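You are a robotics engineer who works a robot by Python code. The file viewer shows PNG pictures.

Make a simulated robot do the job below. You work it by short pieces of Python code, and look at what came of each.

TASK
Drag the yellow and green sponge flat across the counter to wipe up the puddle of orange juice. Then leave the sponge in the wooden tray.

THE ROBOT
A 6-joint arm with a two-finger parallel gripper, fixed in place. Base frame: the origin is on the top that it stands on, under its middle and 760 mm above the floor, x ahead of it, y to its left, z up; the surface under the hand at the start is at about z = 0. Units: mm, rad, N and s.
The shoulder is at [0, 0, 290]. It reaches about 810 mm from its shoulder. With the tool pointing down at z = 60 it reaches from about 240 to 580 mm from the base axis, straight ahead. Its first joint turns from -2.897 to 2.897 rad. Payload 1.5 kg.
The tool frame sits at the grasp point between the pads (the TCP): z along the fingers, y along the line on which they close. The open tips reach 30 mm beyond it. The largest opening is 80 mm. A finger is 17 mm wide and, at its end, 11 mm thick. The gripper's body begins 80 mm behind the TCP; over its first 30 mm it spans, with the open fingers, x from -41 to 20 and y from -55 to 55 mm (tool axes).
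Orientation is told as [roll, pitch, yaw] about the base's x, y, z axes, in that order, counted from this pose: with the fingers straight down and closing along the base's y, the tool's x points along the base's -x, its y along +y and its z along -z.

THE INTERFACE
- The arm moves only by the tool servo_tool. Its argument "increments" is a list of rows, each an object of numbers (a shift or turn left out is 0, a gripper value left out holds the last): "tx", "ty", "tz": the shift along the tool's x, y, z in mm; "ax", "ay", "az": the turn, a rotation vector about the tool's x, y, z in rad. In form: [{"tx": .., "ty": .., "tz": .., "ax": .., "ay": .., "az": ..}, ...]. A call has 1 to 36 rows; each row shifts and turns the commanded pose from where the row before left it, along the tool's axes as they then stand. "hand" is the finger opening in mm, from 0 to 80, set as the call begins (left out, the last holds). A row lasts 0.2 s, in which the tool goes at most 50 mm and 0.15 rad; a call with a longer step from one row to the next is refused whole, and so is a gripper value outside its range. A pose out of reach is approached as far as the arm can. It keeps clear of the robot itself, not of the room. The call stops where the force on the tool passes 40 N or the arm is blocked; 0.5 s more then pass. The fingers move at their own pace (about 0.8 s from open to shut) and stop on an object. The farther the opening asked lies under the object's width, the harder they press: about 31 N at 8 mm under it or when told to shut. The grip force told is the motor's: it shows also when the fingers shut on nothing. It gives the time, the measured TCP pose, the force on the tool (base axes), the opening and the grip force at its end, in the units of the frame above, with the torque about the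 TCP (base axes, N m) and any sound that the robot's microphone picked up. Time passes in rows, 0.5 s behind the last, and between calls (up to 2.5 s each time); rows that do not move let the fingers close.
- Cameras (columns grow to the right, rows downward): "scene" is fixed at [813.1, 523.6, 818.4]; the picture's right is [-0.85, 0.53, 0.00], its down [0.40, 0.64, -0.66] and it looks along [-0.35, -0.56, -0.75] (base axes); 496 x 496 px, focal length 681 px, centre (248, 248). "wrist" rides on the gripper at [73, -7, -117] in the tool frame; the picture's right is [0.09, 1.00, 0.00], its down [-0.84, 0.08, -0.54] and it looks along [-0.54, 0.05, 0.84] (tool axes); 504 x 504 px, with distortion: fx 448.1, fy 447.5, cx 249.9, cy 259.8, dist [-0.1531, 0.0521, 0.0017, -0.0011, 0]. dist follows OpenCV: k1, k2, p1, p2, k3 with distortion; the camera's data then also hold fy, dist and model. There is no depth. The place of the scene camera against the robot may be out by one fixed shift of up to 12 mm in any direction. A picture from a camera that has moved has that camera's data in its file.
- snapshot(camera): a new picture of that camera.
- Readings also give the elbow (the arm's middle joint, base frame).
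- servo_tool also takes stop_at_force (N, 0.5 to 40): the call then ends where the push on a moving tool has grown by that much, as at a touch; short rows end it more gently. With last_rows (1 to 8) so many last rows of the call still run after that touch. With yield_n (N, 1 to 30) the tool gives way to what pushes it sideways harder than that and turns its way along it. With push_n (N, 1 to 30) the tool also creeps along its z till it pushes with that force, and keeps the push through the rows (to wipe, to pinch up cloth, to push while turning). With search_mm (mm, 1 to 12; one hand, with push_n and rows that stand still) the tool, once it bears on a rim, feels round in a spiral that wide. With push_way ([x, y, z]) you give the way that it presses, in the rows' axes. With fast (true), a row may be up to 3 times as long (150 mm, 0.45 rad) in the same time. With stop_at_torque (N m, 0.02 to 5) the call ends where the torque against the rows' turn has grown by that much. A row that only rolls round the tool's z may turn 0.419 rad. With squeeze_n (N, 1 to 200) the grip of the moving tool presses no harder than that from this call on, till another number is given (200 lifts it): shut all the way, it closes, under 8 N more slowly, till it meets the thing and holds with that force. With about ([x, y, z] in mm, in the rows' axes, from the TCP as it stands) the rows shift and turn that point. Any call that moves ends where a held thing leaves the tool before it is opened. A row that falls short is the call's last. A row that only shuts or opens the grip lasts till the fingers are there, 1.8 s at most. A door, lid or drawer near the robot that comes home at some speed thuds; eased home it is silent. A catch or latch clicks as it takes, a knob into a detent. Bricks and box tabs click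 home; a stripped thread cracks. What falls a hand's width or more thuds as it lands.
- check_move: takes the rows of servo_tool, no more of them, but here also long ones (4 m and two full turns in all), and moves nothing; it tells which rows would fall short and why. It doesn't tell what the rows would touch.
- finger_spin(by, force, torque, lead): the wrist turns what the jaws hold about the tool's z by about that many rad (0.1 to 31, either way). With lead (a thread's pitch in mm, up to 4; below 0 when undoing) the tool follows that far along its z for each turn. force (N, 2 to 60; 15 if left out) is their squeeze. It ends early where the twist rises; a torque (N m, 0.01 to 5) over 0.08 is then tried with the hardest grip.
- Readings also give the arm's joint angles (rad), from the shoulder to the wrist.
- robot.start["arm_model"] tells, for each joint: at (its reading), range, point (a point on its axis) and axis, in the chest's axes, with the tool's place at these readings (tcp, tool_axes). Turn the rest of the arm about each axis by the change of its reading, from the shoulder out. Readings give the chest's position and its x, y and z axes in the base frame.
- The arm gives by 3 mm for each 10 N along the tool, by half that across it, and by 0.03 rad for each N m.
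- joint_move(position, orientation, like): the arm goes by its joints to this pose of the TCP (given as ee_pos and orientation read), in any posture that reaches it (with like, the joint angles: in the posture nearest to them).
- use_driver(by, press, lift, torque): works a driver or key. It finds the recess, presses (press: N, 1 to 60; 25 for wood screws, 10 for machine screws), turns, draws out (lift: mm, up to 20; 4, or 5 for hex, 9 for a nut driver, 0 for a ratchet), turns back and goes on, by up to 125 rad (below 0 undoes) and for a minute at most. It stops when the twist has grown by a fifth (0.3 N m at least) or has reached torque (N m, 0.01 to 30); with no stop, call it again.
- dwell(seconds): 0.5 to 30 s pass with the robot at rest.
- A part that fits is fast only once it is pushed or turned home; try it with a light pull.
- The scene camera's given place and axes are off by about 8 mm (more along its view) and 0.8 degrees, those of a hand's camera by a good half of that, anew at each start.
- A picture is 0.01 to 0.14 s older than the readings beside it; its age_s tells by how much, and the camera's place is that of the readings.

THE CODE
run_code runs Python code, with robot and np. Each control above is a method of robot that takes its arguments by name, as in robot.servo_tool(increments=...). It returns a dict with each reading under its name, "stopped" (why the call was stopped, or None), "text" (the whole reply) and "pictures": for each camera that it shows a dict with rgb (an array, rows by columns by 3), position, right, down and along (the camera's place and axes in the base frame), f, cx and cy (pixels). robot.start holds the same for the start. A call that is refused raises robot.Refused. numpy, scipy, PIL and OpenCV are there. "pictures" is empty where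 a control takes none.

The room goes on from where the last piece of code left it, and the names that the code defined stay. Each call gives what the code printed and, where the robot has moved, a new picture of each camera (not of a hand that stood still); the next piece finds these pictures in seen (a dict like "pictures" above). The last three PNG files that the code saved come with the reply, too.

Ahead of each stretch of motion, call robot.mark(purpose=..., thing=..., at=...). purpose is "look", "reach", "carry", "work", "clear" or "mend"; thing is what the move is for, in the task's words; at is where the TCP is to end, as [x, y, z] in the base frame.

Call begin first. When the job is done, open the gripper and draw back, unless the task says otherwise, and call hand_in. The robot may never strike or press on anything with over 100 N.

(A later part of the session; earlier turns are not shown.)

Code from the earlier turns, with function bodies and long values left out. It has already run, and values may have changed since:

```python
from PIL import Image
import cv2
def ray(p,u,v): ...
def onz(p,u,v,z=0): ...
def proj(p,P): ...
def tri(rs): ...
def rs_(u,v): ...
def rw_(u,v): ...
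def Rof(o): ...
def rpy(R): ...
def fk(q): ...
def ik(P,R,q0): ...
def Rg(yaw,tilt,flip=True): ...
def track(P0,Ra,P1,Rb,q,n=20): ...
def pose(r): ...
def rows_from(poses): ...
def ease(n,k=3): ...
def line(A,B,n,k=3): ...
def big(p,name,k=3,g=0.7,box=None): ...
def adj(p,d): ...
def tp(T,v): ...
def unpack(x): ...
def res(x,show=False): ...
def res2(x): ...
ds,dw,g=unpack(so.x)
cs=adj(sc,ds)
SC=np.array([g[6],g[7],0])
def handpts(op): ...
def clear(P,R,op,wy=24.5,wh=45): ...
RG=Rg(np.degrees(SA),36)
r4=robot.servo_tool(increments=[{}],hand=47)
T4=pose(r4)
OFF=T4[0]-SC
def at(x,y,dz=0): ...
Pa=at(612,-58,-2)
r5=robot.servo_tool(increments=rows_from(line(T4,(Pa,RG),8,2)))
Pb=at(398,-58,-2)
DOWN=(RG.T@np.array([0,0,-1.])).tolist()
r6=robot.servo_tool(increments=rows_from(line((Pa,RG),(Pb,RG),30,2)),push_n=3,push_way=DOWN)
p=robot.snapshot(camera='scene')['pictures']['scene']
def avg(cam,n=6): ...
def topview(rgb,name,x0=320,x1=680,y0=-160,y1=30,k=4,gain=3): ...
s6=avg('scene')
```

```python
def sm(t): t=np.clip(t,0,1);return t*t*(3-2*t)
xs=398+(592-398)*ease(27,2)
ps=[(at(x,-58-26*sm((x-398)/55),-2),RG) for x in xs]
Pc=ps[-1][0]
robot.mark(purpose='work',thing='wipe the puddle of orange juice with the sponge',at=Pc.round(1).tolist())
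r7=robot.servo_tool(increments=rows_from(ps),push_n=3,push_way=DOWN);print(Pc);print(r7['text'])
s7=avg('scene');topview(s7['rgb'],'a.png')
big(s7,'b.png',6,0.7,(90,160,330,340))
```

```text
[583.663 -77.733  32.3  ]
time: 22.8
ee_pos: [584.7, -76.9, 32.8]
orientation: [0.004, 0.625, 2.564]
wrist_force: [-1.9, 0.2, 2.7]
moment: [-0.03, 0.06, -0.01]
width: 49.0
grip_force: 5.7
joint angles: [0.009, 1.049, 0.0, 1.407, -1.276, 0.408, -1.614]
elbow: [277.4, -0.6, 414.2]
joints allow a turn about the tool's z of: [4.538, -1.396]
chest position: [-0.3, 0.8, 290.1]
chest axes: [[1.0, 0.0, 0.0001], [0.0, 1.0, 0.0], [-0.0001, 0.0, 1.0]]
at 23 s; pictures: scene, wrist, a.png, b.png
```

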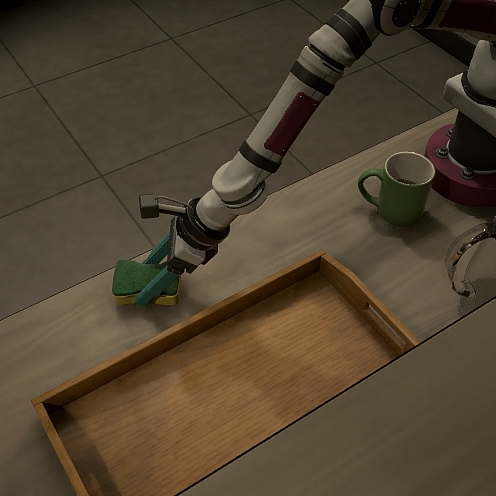

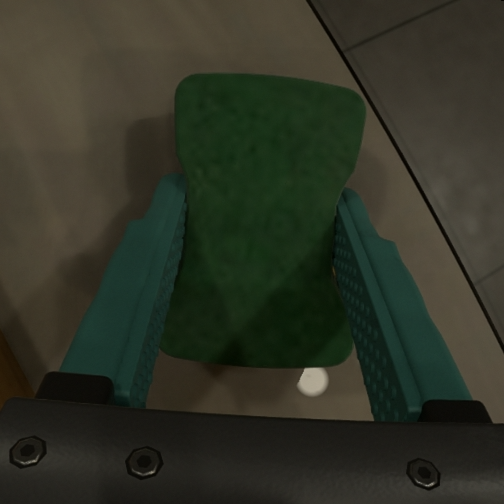

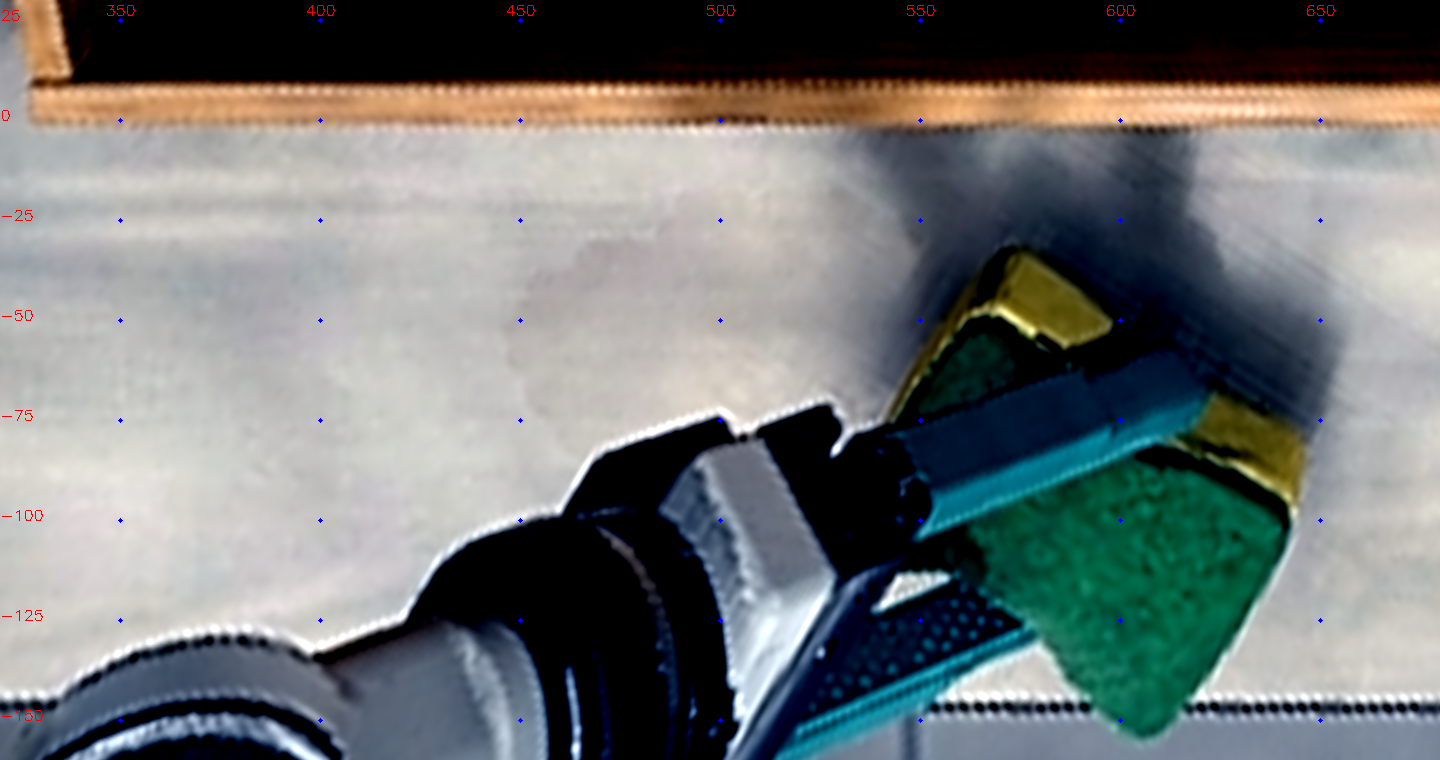

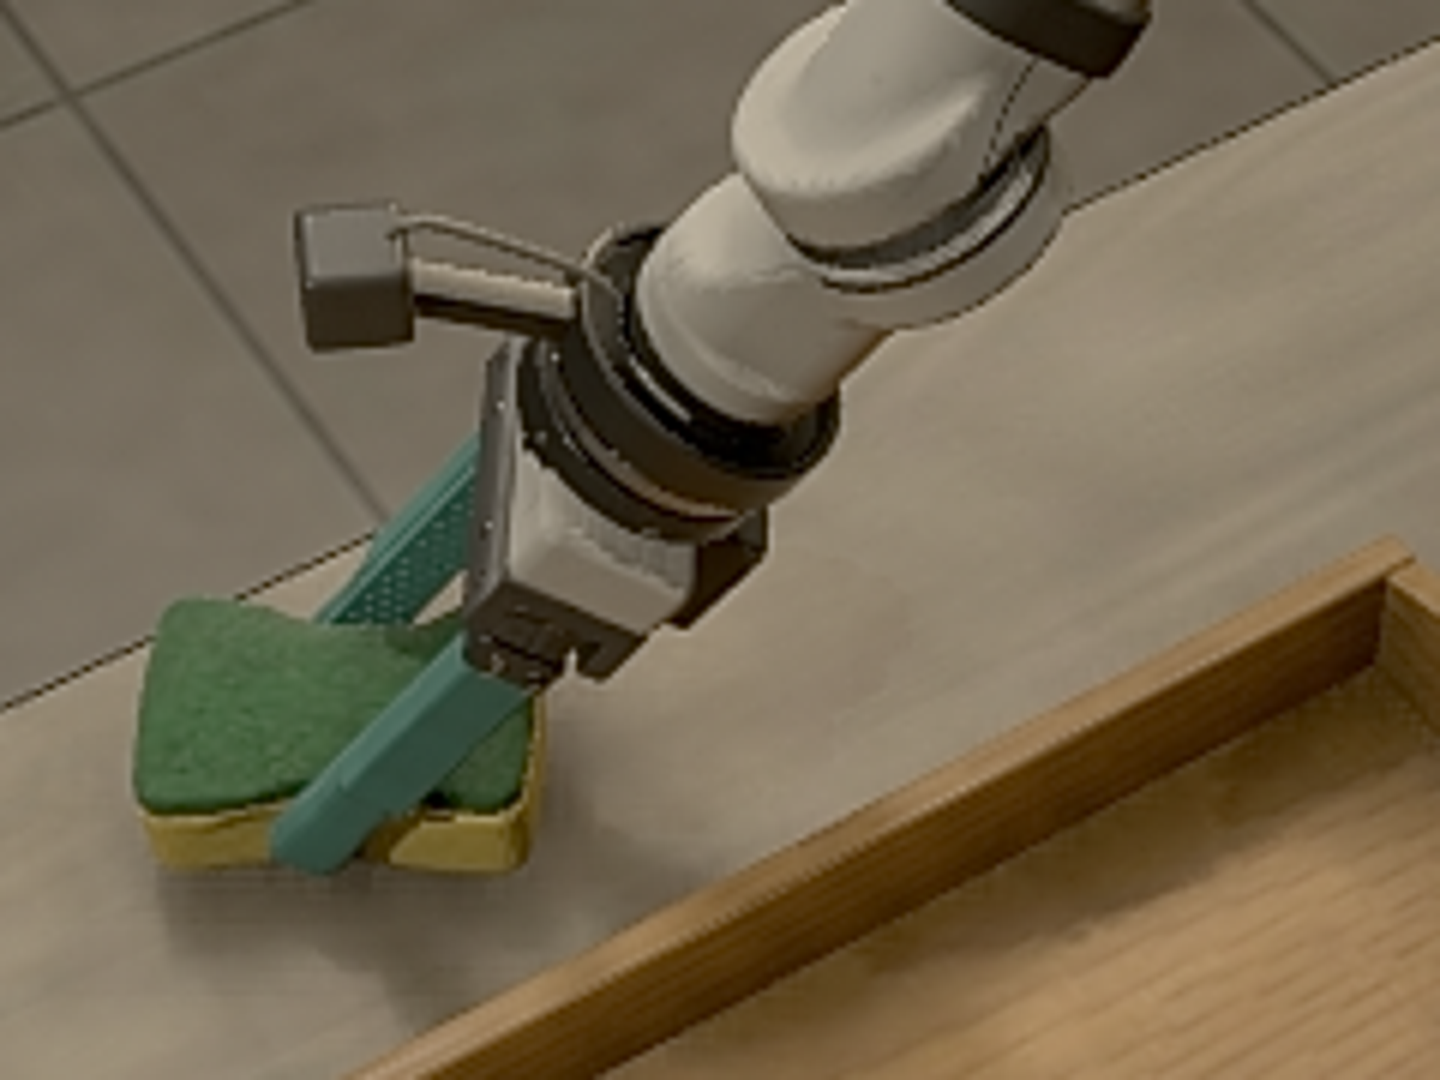

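```python
def patch(rgb,x0,x1,y0,y1):
    X,Y=np.meshgrid(np.arange(x0,x1,.5),np.arange(y0,y1,.5))
    Q=np.stack([X,Y,0*X],-1)-cs['position'];d=Q@cs['along']
    U=cs['cx']+cs['f']*(Q@cs['right'])/d-.5;V=cs['cy']+cs['f']*(Q@cs['down'])/d-.5
    return cv2.remap(np.float32(rgb),np.float32(U),np.float32(V),cv2.INTER_LINEAR).reshape(-1,3).mean(0)
for nm,s in(('after 1',s6),('after 2',s7)):
    print(nm)
    for lab,b in [('dry',(492,525,-14,-8)),('once',(492,525,-28,-21)),('twice',(492,525,-50,-42)),('twice',(470,500,-65,-52)),('dry',(425,440,-65,-45))]:
        c=patch(s['rgb'],*b);print('  ',lab,c,round(c[2]/c[0],3))
print(seen['wrist']['position'],onz(adj(seen['wrist'],dw),312,381))
w7=avg('wrist');big(w7,'a.png',5,0.55,(110,280,400,430))
```

```text
after 1
   dry [123.358 107.686  84.514] 0.685
   once [118.667 101.245  77.118] 0.65
   twice [122.815 105.05   80.3  ] 0.654
   twice [121.732 104.128  79.872] 0.656
   dry [64.109 52.635 16.7  ] 0.26
after 2
   dry [119.884 104.765  82.292] 0.686
   once [115.887 100.397  77.325] 0.667
   twice [109.731  94.707  72.927] 0.665
   twice [117.069 101.543  78.897] 0.674
   dry [115.08  101.344  79.828] 0.694
[582.  -66.8 171.8] [530.254 -74.35    0.   ]
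at 23 s; pictures: a.png
```

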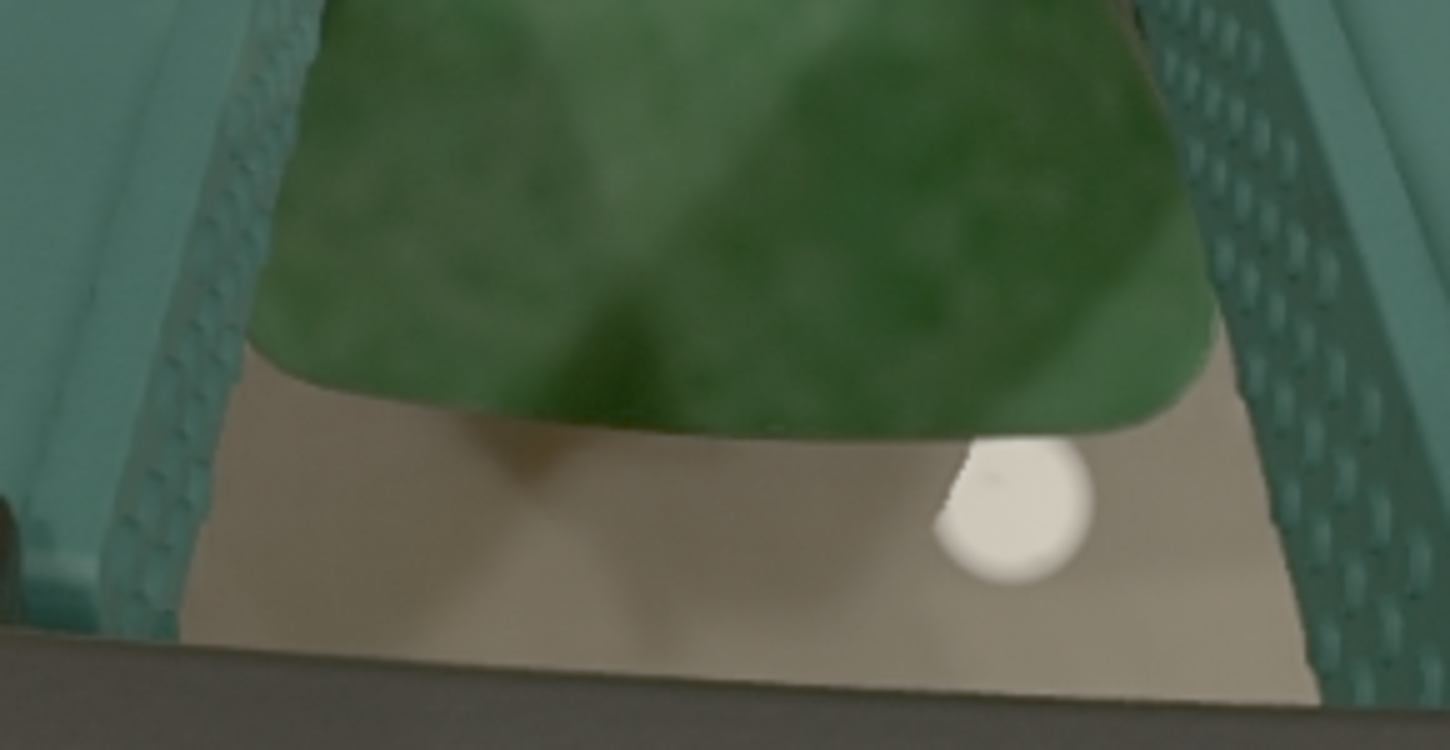

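```python
def bez(C,n,k=3):
    C=np.array(C,float);t=np.linspace(0,1,400)[:,None]
    B=(1-t)**3*C[0]+3*(1-t)**2*t*C[1]+3*(1-t)*t**2*C[2]+t**3*C[3]
    L=np.r_[0,np.cumsum(np.linalg.norm(np.diff(B,axis=0),axis=1))];L/=L[-1]
    return np.array([[np.interp(s,L,B[:,i]) for i in range(3)] for s in ease(n,k)])
B=bez([[592,-84,-3],[592,-84,125],[525,140,125],[525,140,28]],16)
q=r7['joint angles']
for b in B:
    q,e=ik(at(*b),RG,q);print(b.round(0),q.round(2),round(e,1))
assert all(b[2]>58 for b in B if -40<b[1]<98)
rows=rows_from([(at(*b),RG) for b in B])
robot.mark(purpose='carry',thing='sponge into the wooden tray',at=at(525,140,8).round(1).tolist())
r8=robot.servo_tool(increments=rows);print(at(*B[-1]));print(r8['text'])
s8=avg('scene');topview(s8['rgb'],'a.png')
big(s8,'b.png',5,0.7,(100,180,380,440))
```

```text
[592. -84.  -3.] [ 0.01  1.05  0.    1.42 -1.32  0.4  -1.57] 0.0
[592. -84.   5.] [ 0.01  1.03  0.    1.43 -1.29  0.4  -1.6 ] 0.0
[591. -81.  20.] [ 0.01  0.99  0.    1.44 -1.23  0.42 -1.66] 0.0
[589. -73.  41.] [-0.01  0.93  0.    1.47 -1.17  0.44 -1.73] 0.0
[585. -60.  59.] [-0.04  0.88  0.    1.49 -1.13  0.48 -1.77] 0.0
[580. -43.  74.] [-0.08  0.84  0.    1.52 -1.11  0.52 -1.78] 0.0
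[574. -24.  85.] [-0.12  0.81  0.    1.54 -1.11  0.55 -1.78] 0.0
[568.  -3.  92.] [-0.17  0.78  0.    1.56 -1.11  0.59 -1.76] 0.0
[561.  19.  96.] [-0.22  0.77  0.    1.57 -1.11  0.63 -1.73] 0.0
[555.  41.  97.] [-0.27  0.76  0.    1.57 -1.12  0.66 -1.7 ] 0.0
[548.  63.  96.] [-0.32  0.77  0.    1.57 -1.13  0.69 -1.67] 0.0
[542.  84.  91.] [-0.37  0.78  0.    1.57 -1.14  0.72 -1.63] 0.0
[536. 105.  82.] [-0.41  0.8   0.    1.56 -1.16  0.75 -1.58] 0.0
[530. 123.  69.] [-0.46  0.84  0.    1.54 -1.18  0.76 -1.53] 0.0
[526. 136.  50.] [-0.48  0.89  0.    1.53 -1.2   0.76 -1.47] 0.0
[525. 140.  36.] [-0.49  0.92  0.    1.52 -1.23  0.75 -1.43] 0.0
[525. 140.  28.] [-0.49  0.94  0.    1.51 -1.24  0.74 -1.4 ] 0.0
[516.663 146.267  62.3  ]
time: 26.4
ee_pos: [518.1, 147.2, 62.0]
orientation: [0.001, 0.626, 2.564]
wrist_force: [-0.3, 0.4, -0.1]
moment: [0.0, 0.02, 0.01]
width: 49.1
grip_force: 5.4
joint angles: [-0.494, 0.944, 0.0, 1.503, -1.23, 0.747, -1.421]
elbow: [226.6, 127.3, 440.4]
joints allow a turn about the tool's z of: [4.363, -1.571]
chest position: [-0.3, 0.8, 290.1]
chest axes: [[1.0, 0.0, 0.0], [0.0, 1.0, 0.0], [0.0, 0.0, 1.0]]
at 26 s; pictures: scene, wrist, a.png, b.png
```

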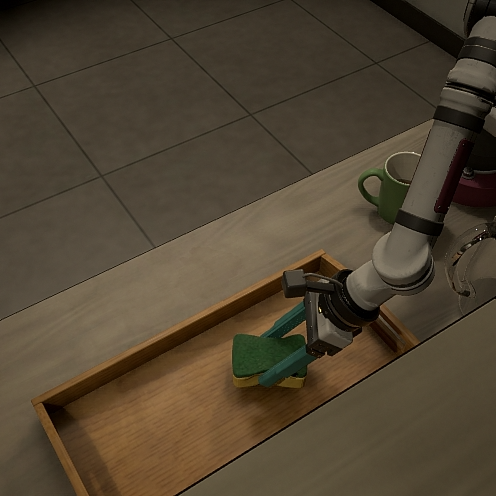

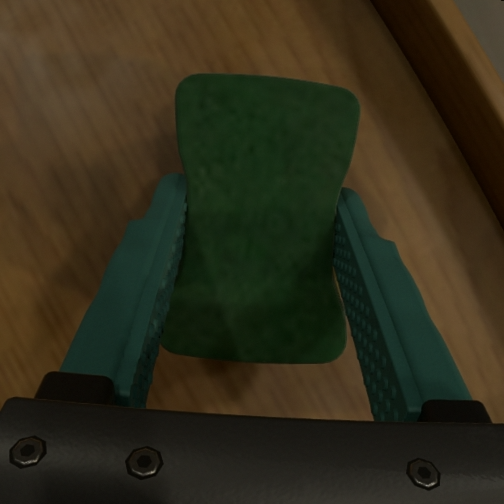

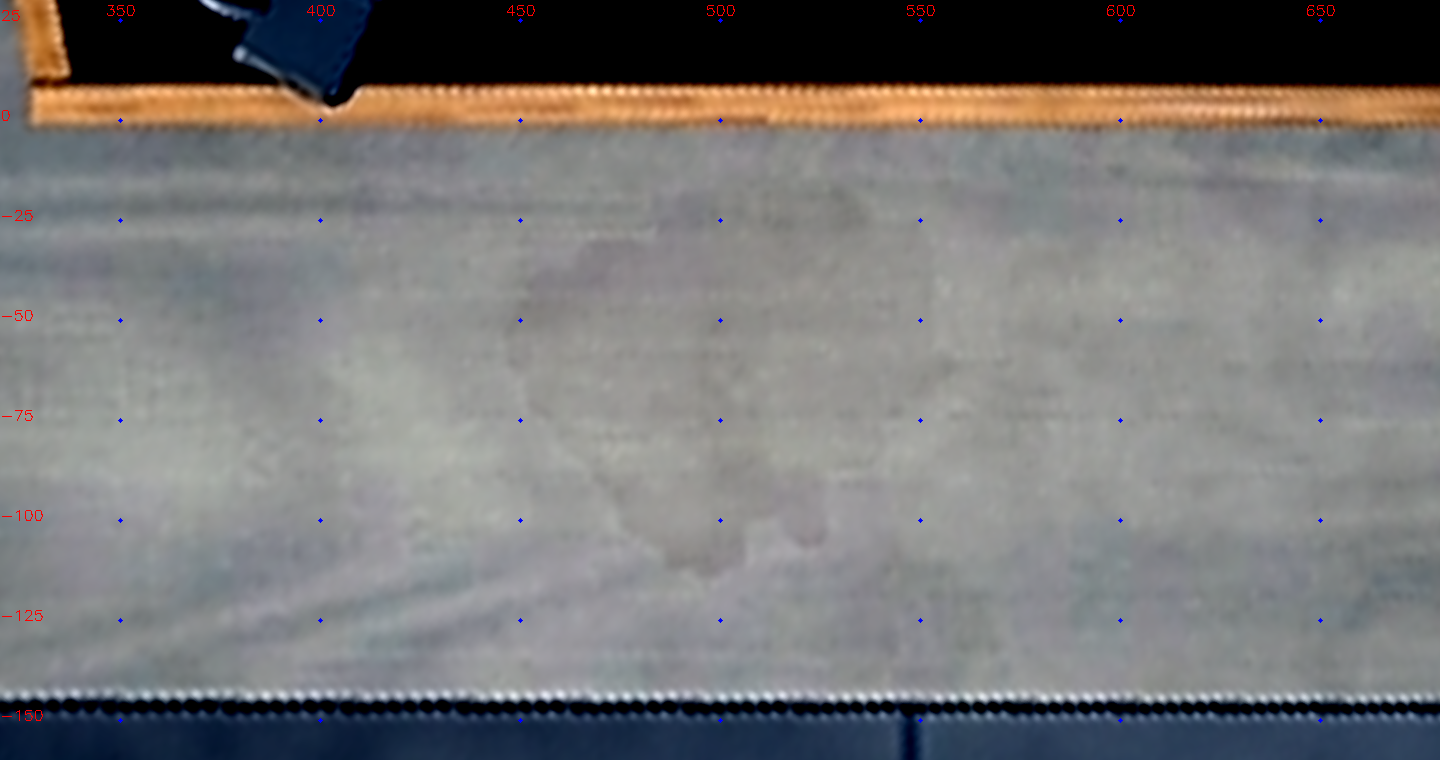

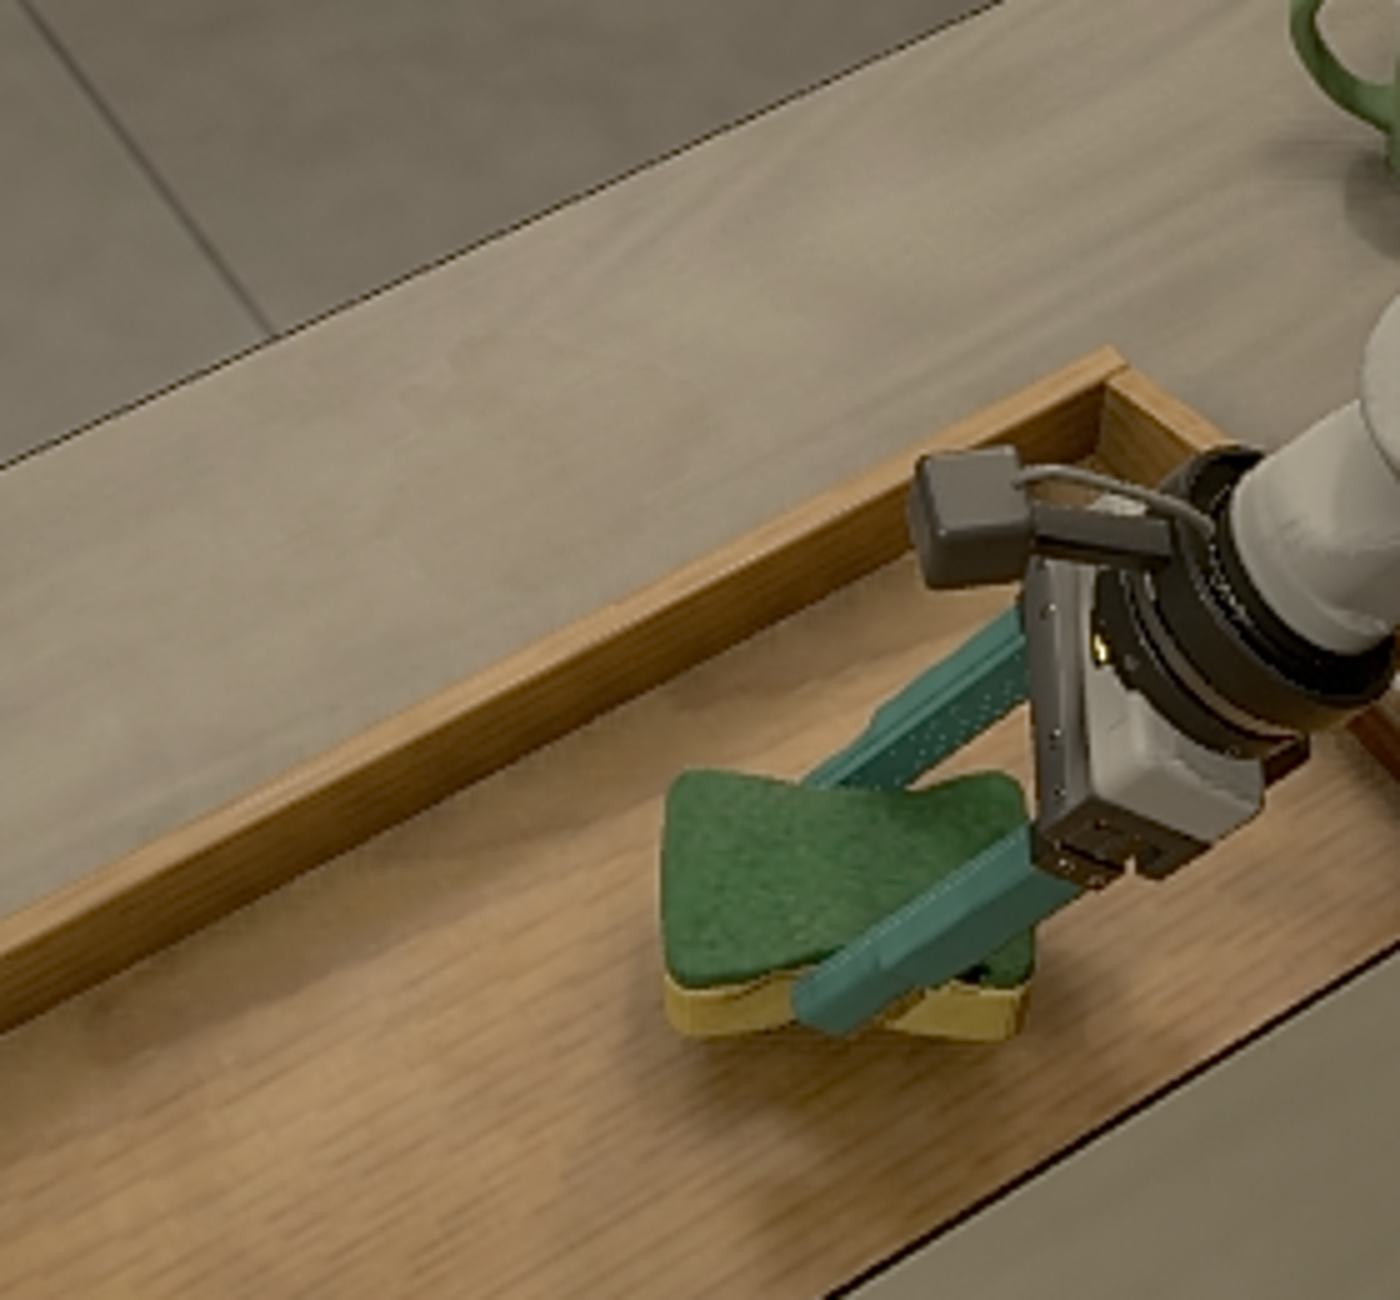

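```python
rows=rows_from([(at(525,140,z),RG) for z in (28,24,20,16,13,11,9,7,5,3,1)])
r9=robot.servo_tool(increments=rows,stop_at_force=1.5);print(r9['text'])
```

```text
time: 28.6
ee_pos: [517.6, 147.7, 43.6]
orientation: [0.001, 0.626, 2.564]
wrist_force: [0.6, -0.1, 1.0]
moment: [0.02, 0.02, 0.02]
width: 49.1
grip_force: 5.8
joint angles: [-0.494, 0.993, 0.0, 1.484, -1.262, 0.728, -1.37]
elbow: [234.9, 124.9, 427.0]
joints allow a turn about the tool's z of: [4.363, -1.571]
chest position: [-0.3, 0.8, 290.1]
chest axes: [[1.0, 0.0, 0.0], [0.0, 1.0, 0.0], [0.0, 0.0, 1.0]]
stopped in row 8: the force on the tool changed by as much as was asked; the commanded pose now lies on the row's line, as far along as the tool got
at 29 s; pictures: scene, wrist
```

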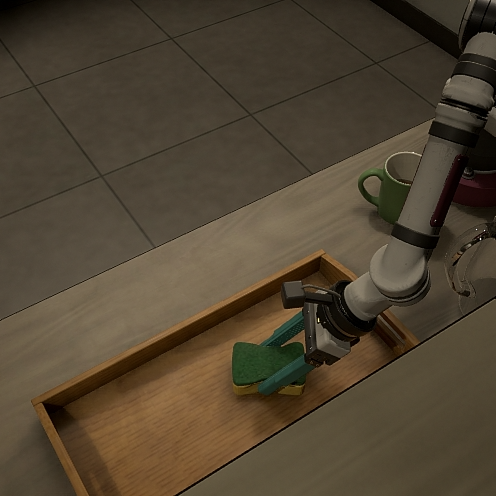

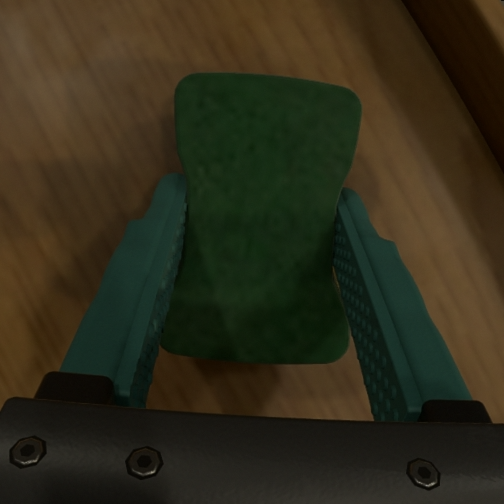

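```python
P9=np.array(r9['ee_pos']);Pe=P9+[0,-10,130]
robot.mark(purpose='clear',thing='sponge in the wooden tray',at=Pe.round(1).tolist())
r10=robot.servo_tool(increments=[{},{},{}]+rows_from(line((P9,RG),(Pe,RG),7,3)),hand=80);print(r10['text'])
s10=avg('scene');big(s10,'b.png',3,0.7)
```

```text
time: 31.4
ee_pos: [518.5, 137.3, 174.2]
orientation: [-0.001, 0.626, 2.564]
wrist_force: [0.1, 0.6, 0.0]
moment: [0.0, 0.04, 0.0]
width: 80.1
grip_force: 0.0
joint angles: [-0.473, 0.696, 0.0, 1.515, -1.054, 0.899, -1.768]
elbow: [193.7, 98.9, 503.8]
joints allow a turn about the tool's z of: [4.712, -1.222]
chest position: [-0.3, 0.8, 290.1]
chest axes: [[1.0, 0.0, 0.0], [0.0, 1.0, 0.0], [0.0, 0.0, 1.0]]
at 31 s; pictures: scene, wrist, b.png
```

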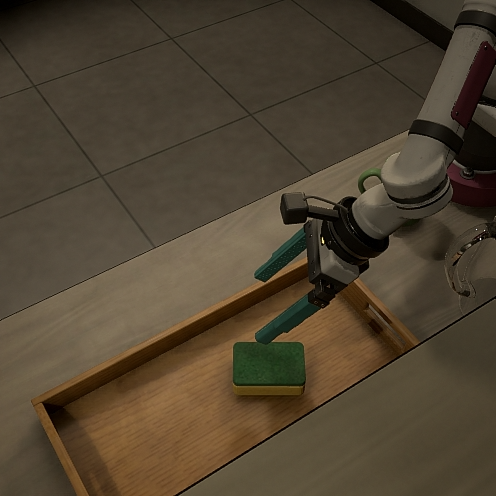

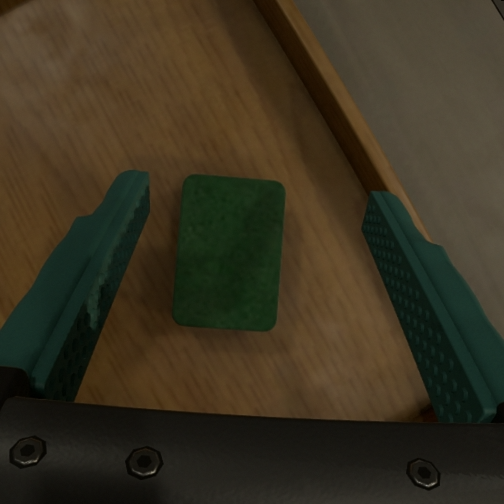

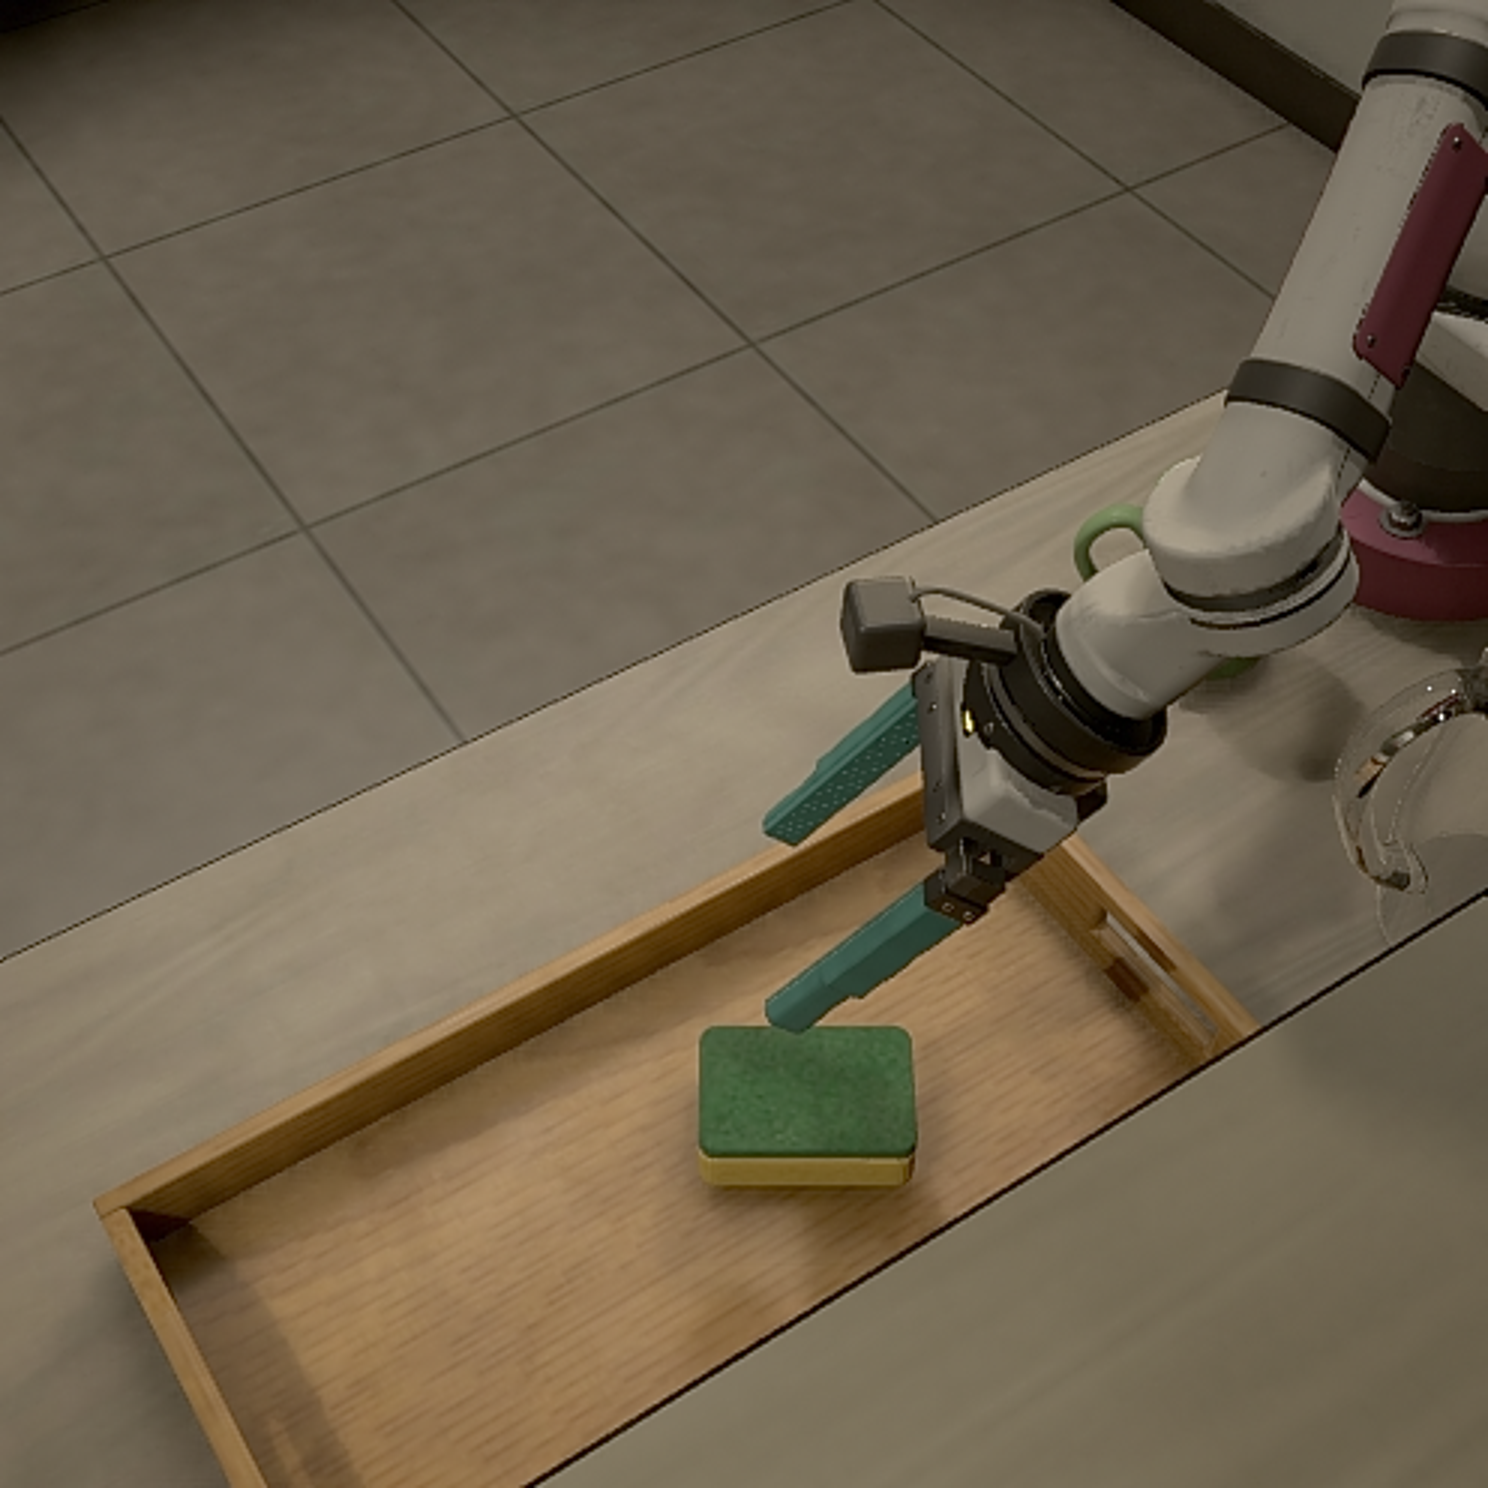

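Request:
hand_in()

```text
Handed in.
```

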